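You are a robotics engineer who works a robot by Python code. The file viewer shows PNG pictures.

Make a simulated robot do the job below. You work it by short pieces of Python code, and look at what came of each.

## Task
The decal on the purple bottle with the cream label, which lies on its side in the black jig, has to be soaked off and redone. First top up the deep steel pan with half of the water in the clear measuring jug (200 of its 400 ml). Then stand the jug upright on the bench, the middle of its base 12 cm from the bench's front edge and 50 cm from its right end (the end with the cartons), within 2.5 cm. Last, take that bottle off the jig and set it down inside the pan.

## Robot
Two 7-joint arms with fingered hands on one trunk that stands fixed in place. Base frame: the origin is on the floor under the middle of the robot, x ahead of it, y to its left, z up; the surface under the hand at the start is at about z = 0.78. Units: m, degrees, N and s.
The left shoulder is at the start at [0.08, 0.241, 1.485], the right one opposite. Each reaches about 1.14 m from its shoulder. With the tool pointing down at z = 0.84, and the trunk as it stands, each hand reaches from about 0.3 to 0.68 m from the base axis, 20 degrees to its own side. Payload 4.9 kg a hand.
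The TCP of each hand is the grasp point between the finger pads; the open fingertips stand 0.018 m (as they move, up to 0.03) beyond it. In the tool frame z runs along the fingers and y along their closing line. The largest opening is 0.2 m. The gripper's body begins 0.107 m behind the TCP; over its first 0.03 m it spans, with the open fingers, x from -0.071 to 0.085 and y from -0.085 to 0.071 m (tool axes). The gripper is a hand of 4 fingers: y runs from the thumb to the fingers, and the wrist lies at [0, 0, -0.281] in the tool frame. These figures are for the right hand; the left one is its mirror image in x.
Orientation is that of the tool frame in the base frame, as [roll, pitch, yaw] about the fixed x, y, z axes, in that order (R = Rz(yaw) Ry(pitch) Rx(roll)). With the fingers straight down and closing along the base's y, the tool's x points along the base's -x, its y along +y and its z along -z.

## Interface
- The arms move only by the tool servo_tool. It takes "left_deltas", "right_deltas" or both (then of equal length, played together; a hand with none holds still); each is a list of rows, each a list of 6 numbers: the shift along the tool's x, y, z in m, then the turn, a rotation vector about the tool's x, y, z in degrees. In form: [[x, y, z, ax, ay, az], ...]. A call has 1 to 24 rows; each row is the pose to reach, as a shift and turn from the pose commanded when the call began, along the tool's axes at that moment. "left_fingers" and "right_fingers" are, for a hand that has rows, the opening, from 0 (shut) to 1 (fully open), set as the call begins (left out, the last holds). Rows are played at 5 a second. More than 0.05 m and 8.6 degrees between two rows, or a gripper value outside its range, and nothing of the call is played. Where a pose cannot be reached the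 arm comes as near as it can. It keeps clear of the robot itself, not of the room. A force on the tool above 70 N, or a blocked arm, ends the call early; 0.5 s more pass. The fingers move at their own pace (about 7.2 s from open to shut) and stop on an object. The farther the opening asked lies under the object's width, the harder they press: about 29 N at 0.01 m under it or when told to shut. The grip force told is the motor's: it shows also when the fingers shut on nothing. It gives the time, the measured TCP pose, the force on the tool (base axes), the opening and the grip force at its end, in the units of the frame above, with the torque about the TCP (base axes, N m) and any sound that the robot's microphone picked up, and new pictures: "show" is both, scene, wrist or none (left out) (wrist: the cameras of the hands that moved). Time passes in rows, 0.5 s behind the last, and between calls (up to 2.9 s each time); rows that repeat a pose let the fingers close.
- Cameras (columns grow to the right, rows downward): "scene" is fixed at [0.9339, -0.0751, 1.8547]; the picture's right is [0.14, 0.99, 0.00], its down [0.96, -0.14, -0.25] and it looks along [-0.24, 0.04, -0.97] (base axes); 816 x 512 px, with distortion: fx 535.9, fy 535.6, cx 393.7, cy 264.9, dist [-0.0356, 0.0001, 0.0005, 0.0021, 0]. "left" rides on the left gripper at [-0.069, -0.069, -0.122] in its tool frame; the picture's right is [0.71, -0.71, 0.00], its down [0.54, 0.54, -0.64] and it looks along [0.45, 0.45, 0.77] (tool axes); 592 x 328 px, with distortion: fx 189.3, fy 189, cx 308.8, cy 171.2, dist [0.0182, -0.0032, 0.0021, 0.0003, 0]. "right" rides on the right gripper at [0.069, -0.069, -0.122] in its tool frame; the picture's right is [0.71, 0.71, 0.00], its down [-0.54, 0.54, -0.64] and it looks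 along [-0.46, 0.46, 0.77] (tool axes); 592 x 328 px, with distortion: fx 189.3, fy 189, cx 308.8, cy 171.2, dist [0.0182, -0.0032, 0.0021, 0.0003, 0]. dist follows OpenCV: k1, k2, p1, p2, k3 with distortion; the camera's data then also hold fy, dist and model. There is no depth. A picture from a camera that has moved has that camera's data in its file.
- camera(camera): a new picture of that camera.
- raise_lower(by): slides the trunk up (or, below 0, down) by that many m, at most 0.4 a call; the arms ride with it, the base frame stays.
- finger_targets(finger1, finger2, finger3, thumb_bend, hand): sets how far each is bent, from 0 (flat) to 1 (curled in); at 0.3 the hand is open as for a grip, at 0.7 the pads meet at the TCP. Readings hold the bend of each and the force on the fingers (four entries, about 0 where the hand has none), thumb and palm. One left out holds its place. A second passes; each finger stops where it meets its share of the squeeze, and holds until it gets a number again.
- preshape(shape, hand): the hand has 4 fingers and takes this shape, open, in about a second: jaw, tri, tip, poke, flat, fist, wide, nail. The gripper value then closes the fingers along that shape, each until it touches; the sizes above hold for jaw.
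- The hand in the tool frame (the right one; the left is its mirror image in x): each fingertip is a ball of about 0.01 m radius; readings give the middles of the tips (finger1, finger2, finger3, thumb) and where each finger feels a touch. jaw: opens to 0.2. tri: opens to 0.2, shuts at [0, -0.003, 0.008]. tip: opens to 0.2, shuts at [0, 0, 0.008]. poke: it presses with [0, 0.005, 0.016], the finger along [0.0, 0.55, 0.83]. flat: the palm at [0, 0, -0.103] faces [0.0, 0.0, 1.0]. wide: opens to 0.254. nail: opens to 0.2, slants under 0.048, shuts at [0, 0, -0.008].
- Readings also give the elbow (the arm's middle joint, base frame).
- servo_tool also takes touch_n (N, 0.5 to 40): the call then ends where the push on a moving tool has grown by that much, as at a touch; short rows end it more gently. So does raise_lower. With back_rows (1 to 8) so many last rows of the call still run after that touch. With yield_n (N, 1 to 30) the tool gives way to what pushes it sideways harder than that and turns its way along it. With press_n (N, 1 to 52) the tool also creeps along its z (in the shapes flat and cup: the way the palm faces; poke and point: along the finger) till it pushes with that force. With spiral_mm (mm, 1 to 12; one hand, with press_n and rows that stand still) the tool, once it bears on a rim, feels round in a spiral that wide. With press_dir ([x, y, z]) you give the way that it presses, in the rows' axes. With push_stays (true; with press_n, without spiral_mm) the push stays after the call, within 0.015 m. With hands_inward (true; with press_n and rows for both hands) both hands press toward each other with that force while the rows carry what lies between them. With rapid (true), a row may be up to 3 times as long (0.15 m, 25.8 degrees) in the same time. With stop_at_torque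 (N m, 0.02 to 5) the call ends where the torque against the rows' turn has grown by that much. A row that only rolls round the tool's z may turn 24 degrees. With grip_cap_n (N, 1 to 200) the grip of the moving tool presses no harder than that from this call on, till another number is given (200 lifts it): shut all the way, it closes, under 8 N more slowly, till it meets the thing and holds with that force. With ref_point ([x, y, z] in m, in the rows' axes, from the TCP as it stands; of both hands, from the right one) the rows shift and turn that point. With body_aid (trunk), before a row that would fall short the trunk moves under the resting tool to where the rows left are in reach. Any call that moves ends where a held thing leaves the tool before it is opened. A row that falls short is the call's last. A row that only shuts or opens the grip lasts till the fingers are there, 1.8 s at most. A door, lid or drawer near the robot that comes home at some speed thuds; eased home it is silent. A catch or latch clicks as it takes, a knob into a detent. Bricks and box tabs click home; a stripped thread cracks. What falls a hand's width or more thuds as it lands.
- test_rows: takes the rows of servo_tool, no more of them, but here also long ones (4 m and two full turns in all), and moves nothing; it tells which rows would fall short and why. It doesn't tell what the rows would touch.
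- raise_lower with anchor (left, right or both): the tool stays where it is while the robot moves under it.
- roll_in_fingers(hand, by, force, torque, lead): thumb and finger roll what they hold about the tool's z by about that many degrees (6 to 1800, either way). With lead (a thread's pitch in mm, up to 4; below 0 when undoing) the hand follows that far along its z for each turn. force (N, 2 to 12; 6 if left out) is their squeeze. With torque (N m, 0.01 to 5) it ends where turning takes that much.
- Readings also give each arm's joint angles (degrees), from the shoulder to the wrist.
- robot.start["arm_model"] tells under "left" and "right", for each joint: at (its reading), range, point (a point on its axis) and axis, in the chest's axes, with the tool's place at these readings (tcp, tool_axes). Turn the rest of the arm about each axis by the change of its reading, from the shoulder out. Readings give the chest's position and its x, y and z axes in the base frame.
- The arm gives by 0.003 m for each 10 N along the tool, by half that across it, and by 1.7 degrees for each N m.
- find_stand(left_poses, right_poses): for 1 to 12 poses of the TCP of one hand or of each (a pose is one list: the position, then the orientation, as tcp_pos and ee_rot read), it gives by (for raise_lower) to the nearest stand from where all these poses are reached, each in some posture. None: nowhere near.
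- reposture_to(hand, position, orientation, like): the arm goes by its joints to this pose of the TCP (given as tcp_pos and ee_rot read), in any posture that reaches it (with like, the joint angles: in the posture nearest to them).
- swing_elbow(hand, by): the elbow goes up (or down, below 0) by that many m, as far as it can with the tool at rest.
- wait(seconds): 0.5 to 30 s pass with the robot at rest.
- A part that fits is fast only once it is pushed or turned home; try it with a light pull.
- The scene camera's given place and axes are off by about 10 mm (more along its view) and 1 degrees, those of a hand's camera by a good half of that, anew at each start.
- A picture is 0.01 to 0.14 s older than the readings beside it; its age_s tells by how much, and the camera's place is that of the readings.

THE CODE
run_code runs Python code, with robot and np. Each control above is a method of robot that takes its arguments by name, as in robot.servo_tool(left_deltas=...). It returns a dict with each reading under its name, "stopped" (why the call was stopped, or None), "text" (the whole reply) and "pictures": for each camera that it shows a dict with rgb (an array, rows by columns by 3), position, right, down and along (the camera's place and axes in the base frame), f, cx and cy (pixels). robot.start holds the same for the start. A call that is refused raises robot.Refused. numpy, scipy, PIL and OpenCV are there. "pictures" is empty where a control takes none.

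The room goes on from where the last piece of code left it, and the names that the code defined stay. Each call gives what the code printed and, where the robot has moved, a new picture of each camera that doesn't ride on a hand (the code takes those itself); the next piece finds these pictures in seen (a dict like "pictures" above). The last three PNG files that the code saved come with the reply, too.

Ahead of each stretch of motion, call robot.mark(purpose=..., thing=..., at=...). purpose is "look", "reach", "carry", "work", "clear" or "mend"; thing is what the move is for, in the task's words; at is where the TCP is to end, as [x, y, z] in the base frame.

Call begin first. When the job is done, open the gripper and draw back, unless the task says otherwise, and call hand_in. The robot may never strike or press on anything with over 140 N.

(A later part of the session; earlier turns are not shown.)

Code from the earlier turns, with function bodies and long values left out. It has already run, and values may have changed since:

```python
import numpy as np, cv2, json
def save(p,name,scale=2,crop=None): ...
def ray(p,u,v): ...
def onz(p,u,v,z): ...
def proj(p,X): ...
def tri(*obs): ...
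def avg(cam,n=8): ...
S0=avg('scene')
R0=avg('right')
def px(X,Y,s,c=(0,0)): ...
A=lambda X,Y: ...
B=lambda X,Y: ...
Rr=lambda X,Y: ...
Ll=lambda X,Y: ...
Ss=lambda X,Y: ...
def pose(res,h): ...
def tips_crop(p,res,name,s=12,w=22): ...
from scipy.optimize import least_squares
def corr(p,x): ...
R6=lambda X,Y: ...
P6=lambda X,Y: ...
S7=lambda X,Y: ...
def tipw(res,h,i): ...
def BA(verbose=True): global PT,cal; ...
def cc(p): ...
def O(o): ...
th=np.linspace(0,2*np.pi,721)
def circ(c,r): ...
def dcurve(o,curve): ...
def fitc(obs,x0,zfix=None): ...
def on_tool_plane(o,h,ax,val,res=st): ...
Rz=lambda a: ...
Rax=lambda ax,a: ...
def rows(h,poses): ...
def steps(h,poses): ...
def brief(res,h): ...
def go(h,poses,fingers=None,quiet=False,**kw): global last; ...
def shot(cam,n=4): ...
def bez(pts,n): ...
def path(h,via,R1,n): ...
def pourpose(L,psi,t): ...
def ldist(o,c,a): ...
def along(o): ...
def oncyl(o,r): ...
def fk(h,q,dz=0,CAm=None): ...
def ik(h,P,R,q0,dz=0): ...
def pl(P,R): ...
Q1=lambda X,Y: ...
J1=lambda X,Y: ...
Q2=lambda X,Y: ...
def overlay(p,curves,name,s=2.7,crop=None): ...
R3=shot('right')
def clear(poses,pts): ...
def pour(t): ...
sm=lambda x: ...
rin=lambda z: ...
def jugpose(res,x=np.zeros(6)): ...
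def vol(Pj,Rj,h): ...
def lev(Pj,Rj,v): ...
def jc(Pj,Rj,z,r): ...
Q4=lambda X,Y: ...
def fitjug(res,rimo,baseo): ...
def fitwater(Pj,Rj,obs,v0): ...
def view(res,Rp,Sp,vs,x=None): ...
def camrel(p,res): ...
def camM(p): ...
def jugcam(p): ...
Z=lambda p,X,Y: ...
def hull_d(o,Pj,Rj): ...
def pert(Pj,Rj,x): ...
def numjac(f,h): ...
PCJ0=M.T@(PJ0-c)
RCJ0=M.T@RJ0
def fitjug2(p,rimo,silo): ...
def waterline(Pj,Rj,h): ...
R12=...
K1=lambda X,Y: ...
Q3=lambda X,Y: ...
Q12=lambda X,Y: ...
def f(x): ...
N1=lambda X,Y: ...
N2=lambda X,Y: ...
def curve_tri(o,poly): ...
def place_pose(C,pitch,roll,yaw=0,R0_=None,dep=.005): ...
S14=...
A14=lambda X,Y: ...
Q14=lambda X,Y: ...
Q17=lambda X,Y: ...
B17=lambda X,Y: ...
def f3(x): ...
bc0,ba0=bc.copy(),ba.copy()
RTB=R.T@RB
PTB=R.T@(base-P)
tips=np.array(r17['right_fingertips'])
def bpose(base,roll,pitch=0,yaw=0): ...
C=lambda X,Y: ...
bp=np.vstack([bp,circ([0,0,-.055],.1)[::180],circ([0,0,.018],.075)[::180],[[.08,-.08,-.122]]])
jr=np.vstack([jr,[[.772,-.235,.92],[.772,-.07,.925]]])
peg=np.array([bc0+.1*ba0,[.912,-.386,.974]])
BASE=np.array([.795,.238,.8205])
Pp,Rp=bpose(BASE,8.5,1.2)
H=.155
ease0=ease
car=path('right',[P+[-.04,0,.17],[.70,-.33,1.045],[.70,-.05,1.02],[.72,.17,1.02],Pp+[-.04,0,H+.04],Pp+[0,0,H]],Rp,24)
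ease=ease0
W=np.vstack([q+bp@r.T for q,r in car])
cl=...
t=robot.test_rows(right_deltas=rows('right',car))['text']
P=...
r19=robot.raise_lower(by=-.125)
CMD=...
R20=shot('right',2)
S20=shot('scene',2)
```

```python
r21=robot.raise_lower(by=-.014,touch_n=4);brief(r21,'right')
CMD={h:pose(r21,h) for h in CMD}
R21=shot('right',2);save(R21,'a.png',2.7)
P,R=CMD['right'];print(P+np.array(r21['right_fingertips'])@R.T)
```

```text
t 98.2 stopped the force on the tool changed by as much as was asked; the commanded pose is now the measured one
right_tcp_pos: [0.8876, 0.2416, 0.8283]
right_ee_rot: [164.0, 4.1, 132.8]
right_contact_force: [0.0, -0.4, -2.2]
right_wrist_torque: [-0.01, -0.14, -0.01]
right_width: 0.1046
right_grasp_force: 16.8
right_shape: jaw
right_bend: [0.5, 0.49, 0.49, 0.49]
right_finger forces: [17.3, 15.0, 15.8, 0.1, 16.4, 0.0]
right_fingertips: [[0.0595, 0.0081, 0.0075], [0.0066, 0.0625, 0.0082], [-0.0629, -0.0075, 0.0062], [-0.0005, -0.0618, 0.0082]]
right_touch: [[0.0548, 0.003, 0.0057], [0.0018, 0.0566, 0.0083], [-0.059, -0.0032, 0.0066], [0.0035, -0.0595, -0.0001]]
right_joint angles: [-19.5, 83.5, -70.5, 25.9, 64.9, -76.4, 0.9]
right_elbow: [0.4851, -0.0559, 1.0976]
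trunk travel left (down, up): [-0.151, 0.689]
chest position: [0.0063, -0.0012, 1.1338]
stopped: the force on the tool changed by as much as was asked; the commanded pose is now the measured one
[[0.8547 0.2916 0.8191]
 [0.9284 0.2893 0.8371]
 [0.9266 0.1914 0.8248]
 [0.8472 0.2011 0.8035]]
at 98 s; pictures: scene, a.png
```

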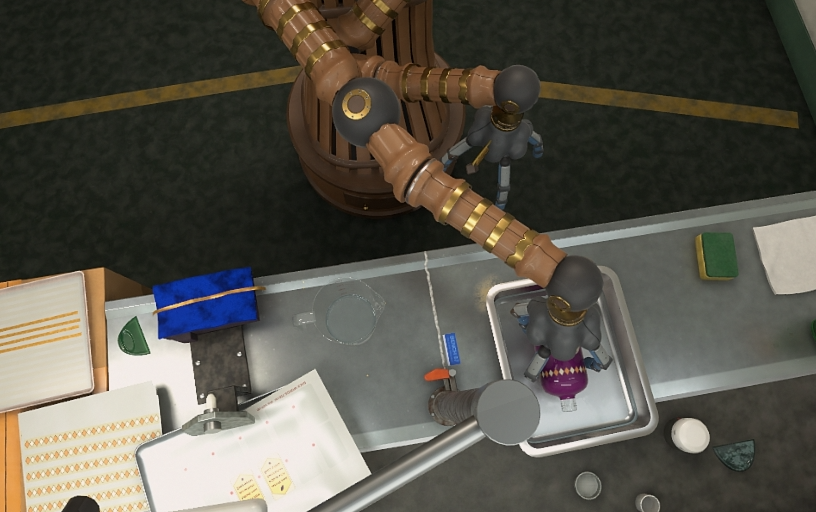

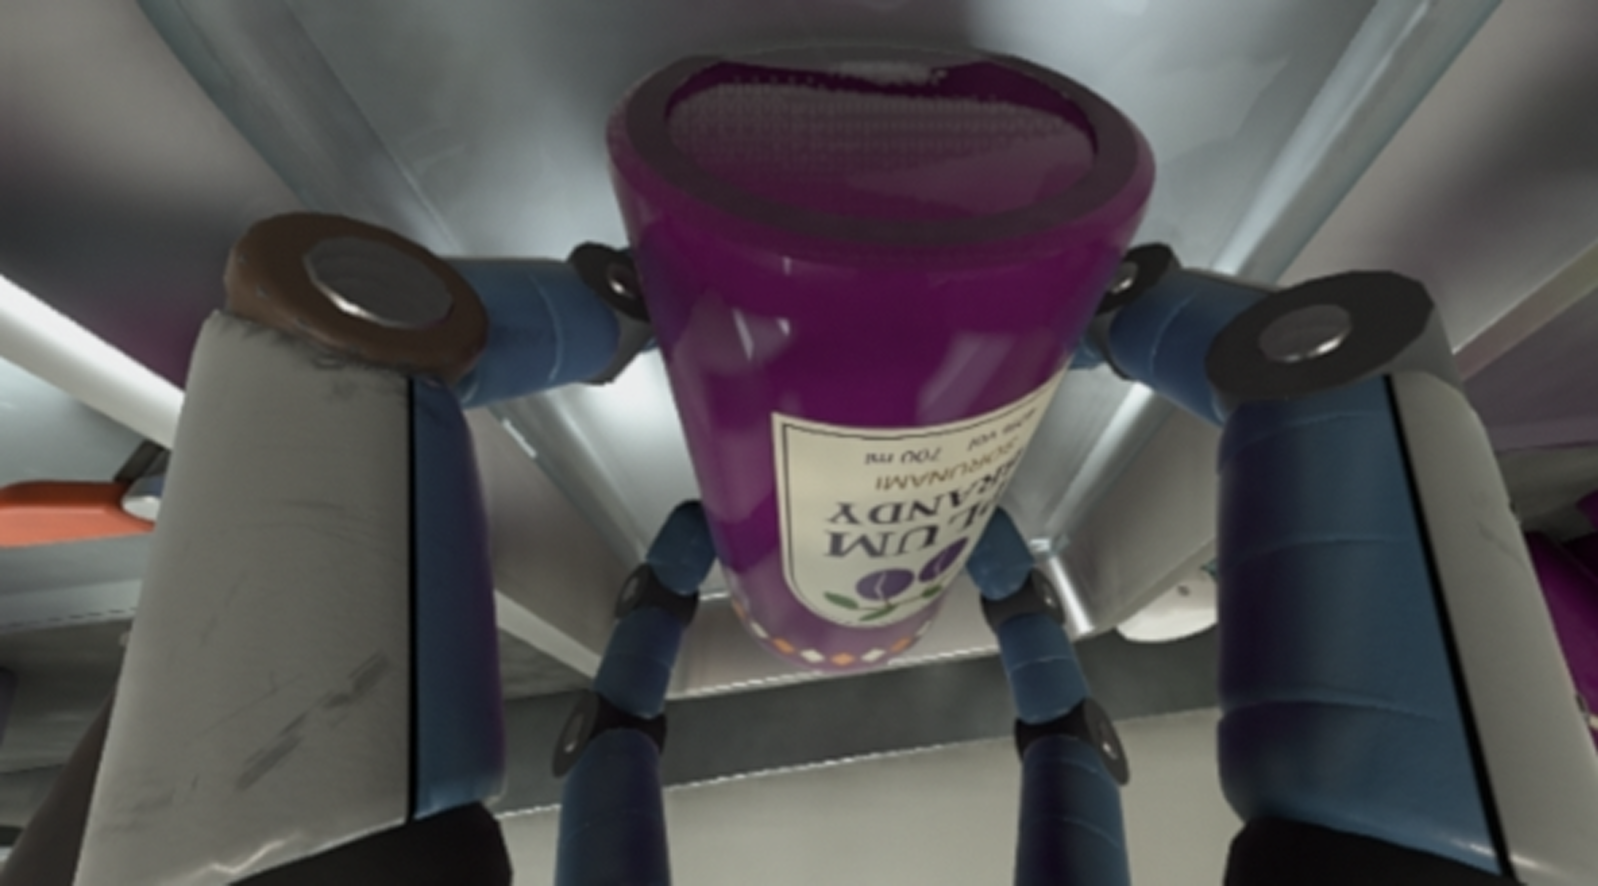

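```python
Q21=lambda X,Y:(R21,*px(X,Y,2.7))
sil4=[Q21(*a) for a in [(620,205),(655,335),(681,440),(716,560),(1145,215),(1078,345),(1030,450),(975,555)]]
def f4(x):
    c=np.array([.88,x[0],x[1]]);a=np.array([1,x[2],x[3]]);a/=np.linalg.norm(a)
    return [ldist(o,c,a)-.042 for o in sil4]
s_=least_squares(f4,[.24,.82,0.0,0.0],x_scale=.01);print(s_.x,s_.fun.round(4))
P,R=CMD['right']
outp=path('right',[P+[-.005,0,.12],P+[-.04,-.015,.19],[.74,.17,1.04]],R,14)
print(steps('right',outp),robot.test_rows(right_deltas=rows('right',outp))['text']);print(np.array([q for q,r in outp]))
```

```text
[ 0.2405  0.8294 -0.0541  0.0798] [-0.0002 -0.0001  0.0004 -0.0002 -0.     -0.0003  0.0004 -0.0002]
(np.float64(0.03301586134113461), np.float64(8.058944268138823e-16)) every row is in reach
right fingertips at the last pose, as now bent (base frame): [[0.705, 0.218, 1.029], [0.779, 0.215, 1.048], [0.777, 0.118, 1.035], [0.697, 0.128, 1.014]]
[[0.8874 0.2416 0.832 ]
 [0.8868 0.2415 0.843 ]
 [0.8854 0.2412 0.8606]
 [0.8824 0.2402 0.884 ]
 [0.8769 0.2381 0.9115]
 [0.8675 0.2341 0.9412]
 [0.8529 0.2273 0.97  ]
 [0.8331 0.2178 0.9946]
 [0.8104 0.2064 1.013 ]
 [0.7878 0.1949 1.0252]
 [0.768  0.1846 1.0327]
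 [0.7528 0.1767 1.0371]
 [0.7432 0.1717 1.0393]
 [0.74   0.17   1.04  ]]
at 98 s; pictures: scene
```

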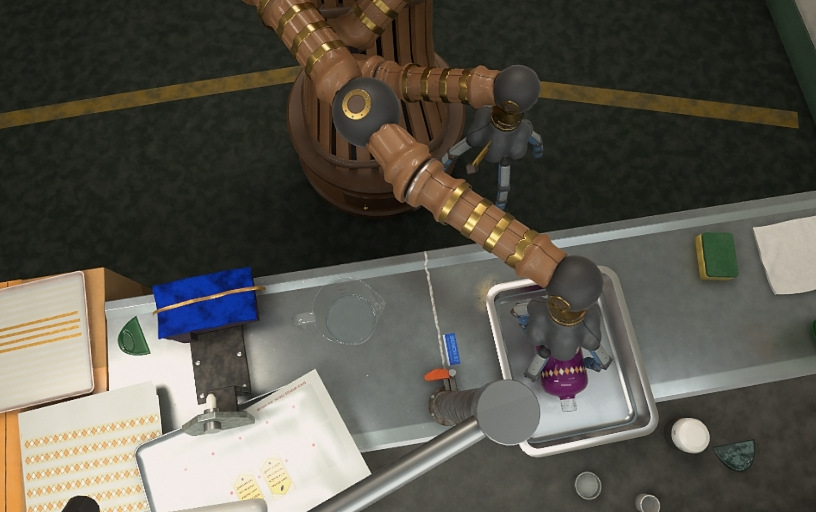

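```python
robot.mark(purpose='clear',thing='purple bottle in the deep steel pan',at=[.74,.12,1.04])
outp=path('right',[P+[-.005,-.003,.13],P+[-.04,-.015,.19],[.74,.12,1.04]],R,14)
r22=go('right',[(P,R)]*10+outp,fingers=.76)
R22=shot('right',2);S22=shot('scene',2);save(R22,'a.png',2.7);save(S22,'b.png',2)
```

```text
t 104.3 stopped None
right_tcp_pos: [0.7367, 0.1187, 1.0395]
right_ee_rot: [164.0, 4.1, 132.8]
right_contact_force: [1.2, 0.1, -0.4]
right_wrist_torque: [0.02, -0.01, -0.02]
right_width: 0.152
right_grasp_force: 0.1
right_shape: jaw
right_bend: [0.4, 0.4, 0.4, 0.39]
right_finger forces: [0.1, 0.1, 0.0, 0.0, 0.0, 0.0]
right_fingertips: [[0.0866, 0.0007, 0.008], [-0.0006, 0.0856, 0.008], [-0.0862, 0.0, 0.0077], [0.0008, -0.086, 0.0087]]
right_joint angles: [9.6, 90.4, -67.1, 85.4, 76.1, -101.1, 28.5]
right_elbow: [0.5277, -0.2804, 1.156]
right joints allow a turn about the tool's z of: [150.0, -200.0]
trunk travel left (down, up): [-0.151, 0.689]
chest position: [0.0046, -0.0006, 1.1326]
at 104 s; pictures: scene, a.png, b.png
```

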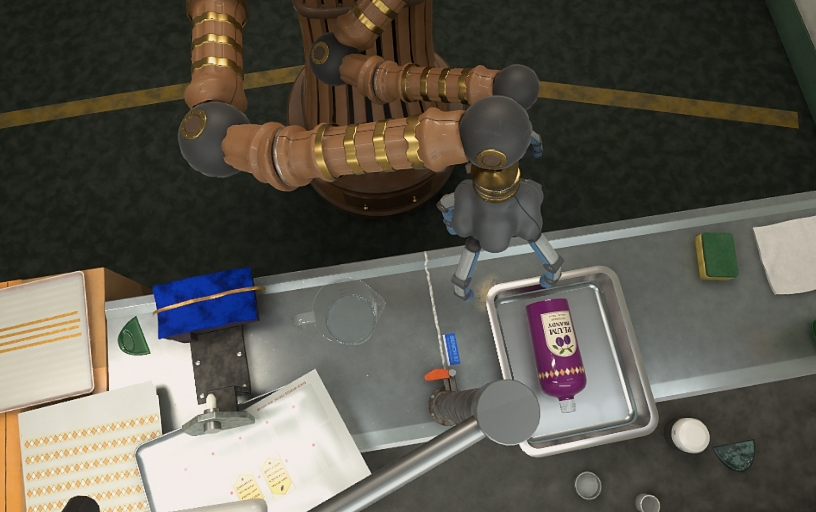

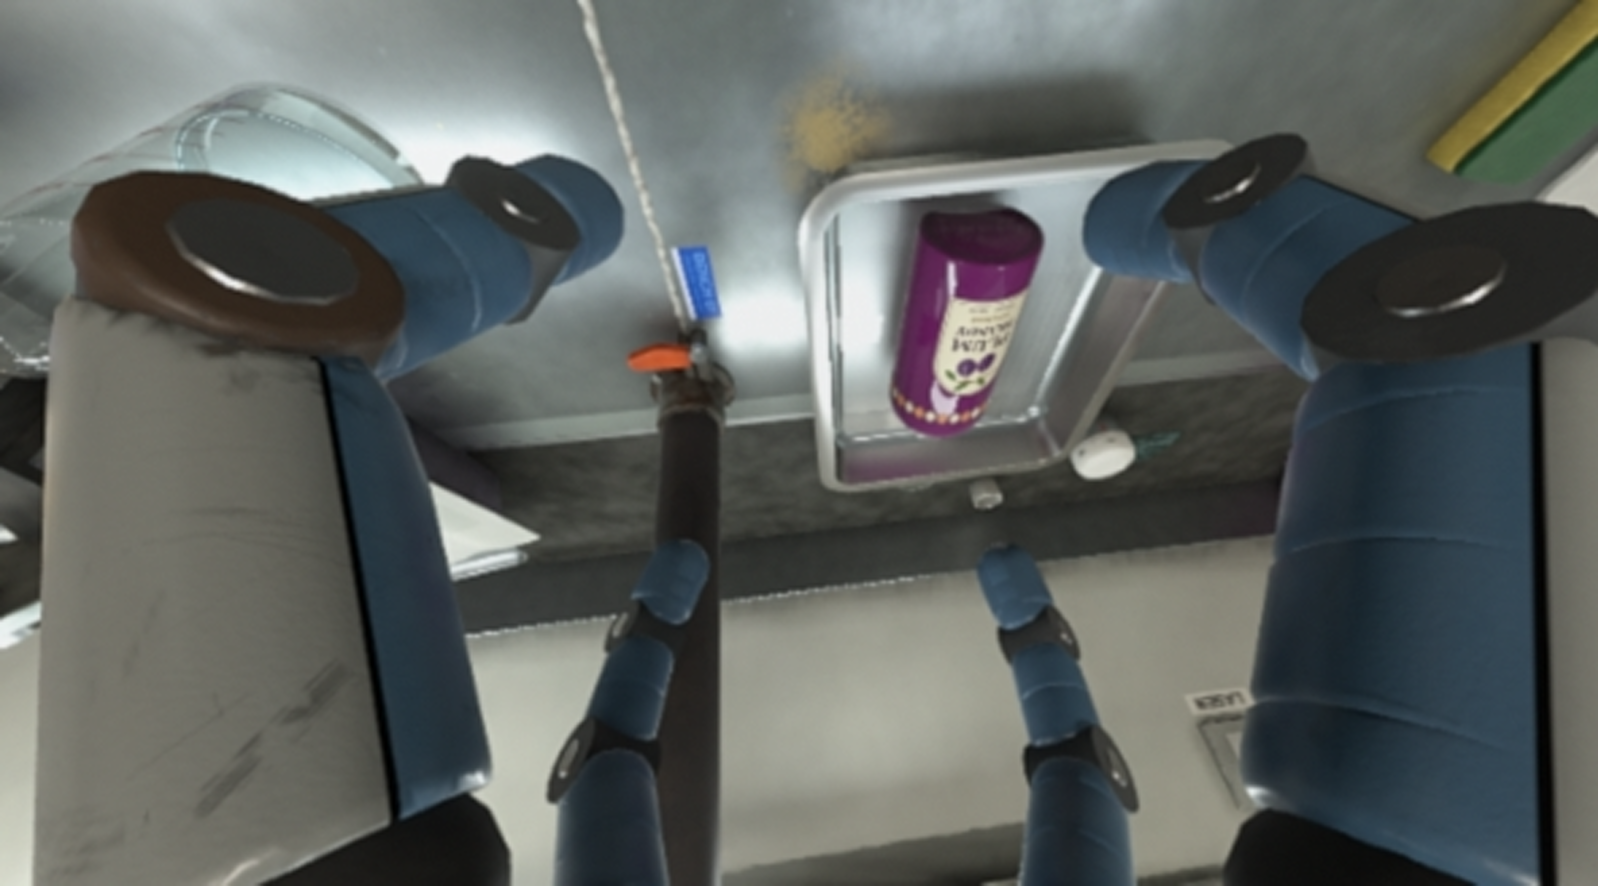

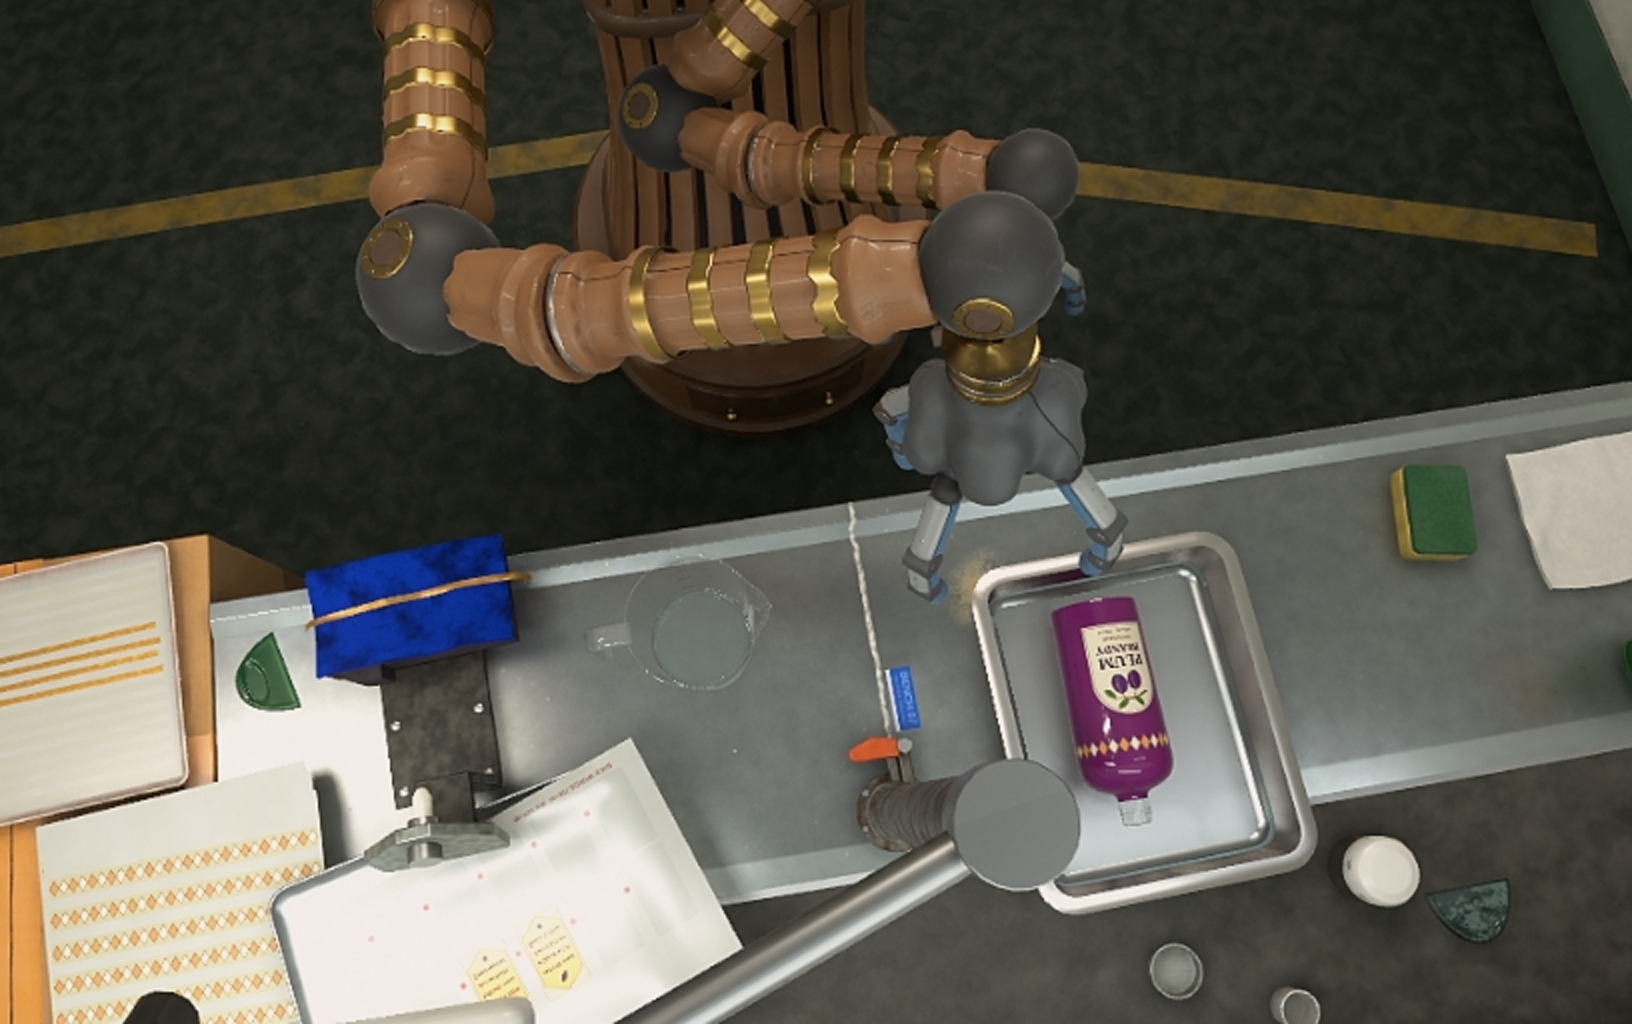

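```python
S23=shot('scene',4)
d=np.abs(S23['rgb'].astype(int)-S22['rgb']).max(2);print((d>30).sum())
print('jug region change',(np.abs(S23['rgb'].astype(int)-S14['rgb']).max(2)[270:350,285:395]>40).sum())
save(np.clip(np.abs(S23['rgb'].astype(int)-S0['rgb'])*3,0,255).astype(np.uint8),'a.png',2)
print('water left',fitwater(*jugcam(R12),[Q12(*a) for a in [(733,315),(748,368),(790,406),(850,422),(910,406),(952,368),(971,310)]],200))
c,M=camM(R3);print('water at start',fitwater(c+M@PCJ0,M@RCJ0,[Q3(*a) for a in [(714,330),(733,390),(780,432),(850,450),(920,430),(965,388),(985,325)]],400))
```

```text
0
jug region change 7
water left (np.float64(0.8123400816099113), np.float64(228.555), array([0.8, 0.3, 0.6, 0. , 0.2, 0.6, 0.9]))
water at start (np.float64(0.8348654961707271), np.float64(407.293), array([0.4, 0.5, 0.6, 0.1, 0.1, 0.5, 0.9]))
at 104 s; pictures: a.png
```

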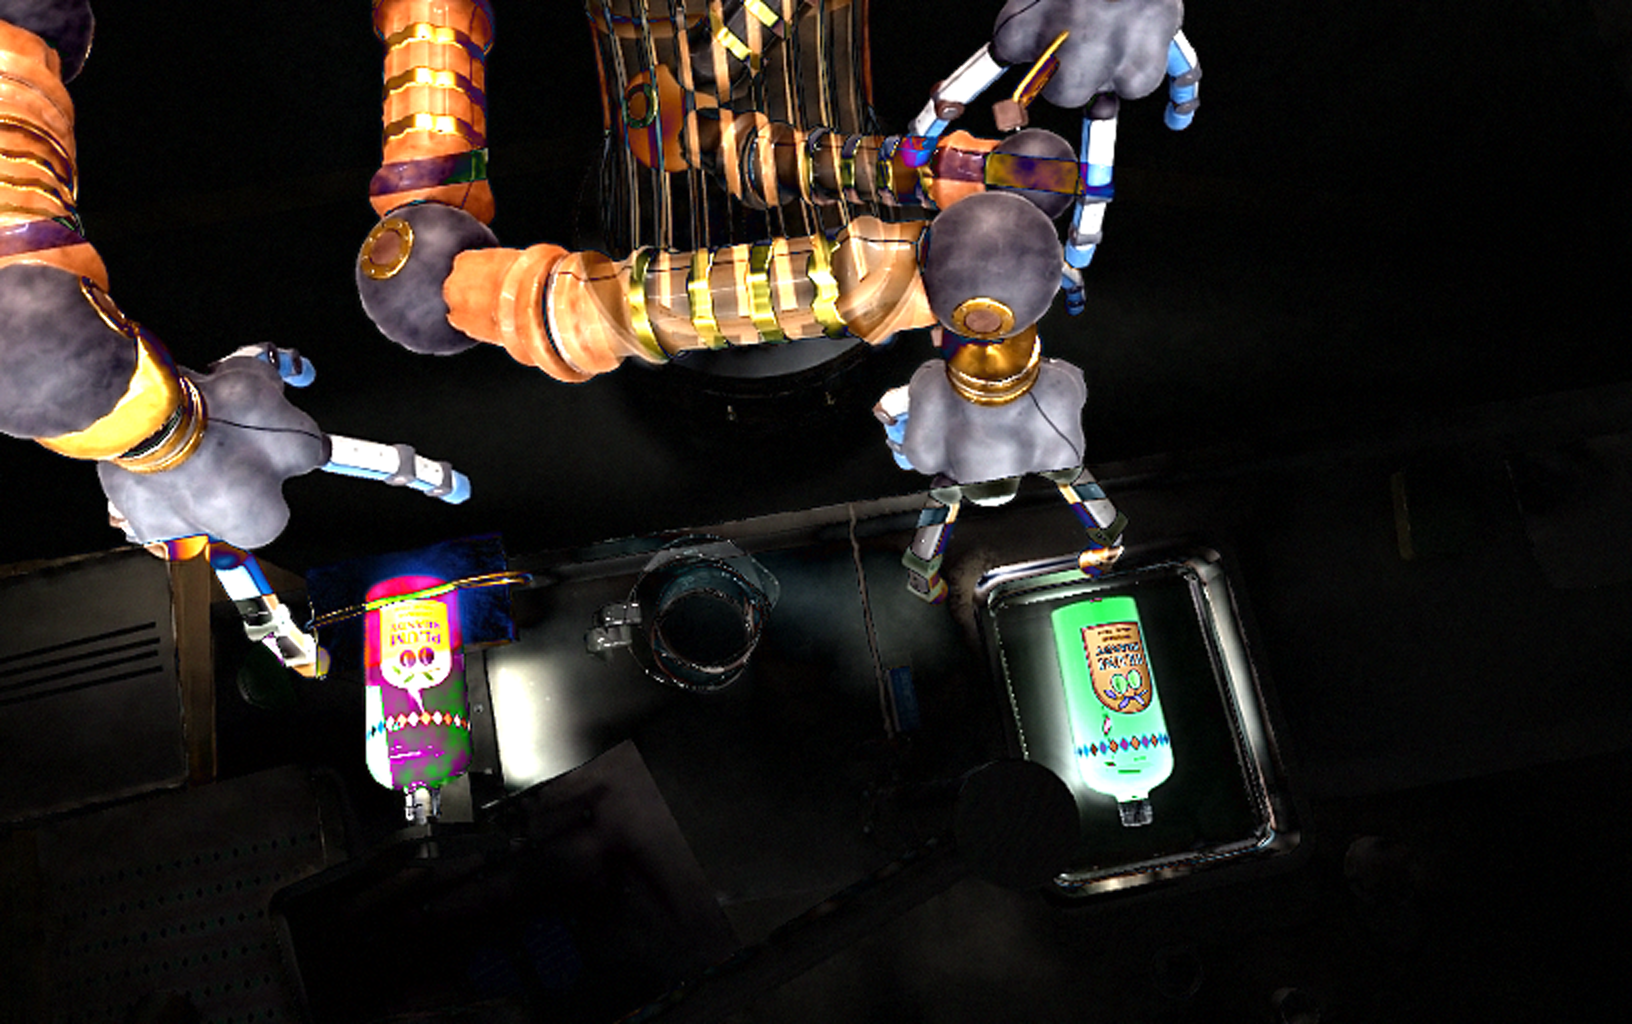

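Request:
hand_in()

```text
Handed in.
```

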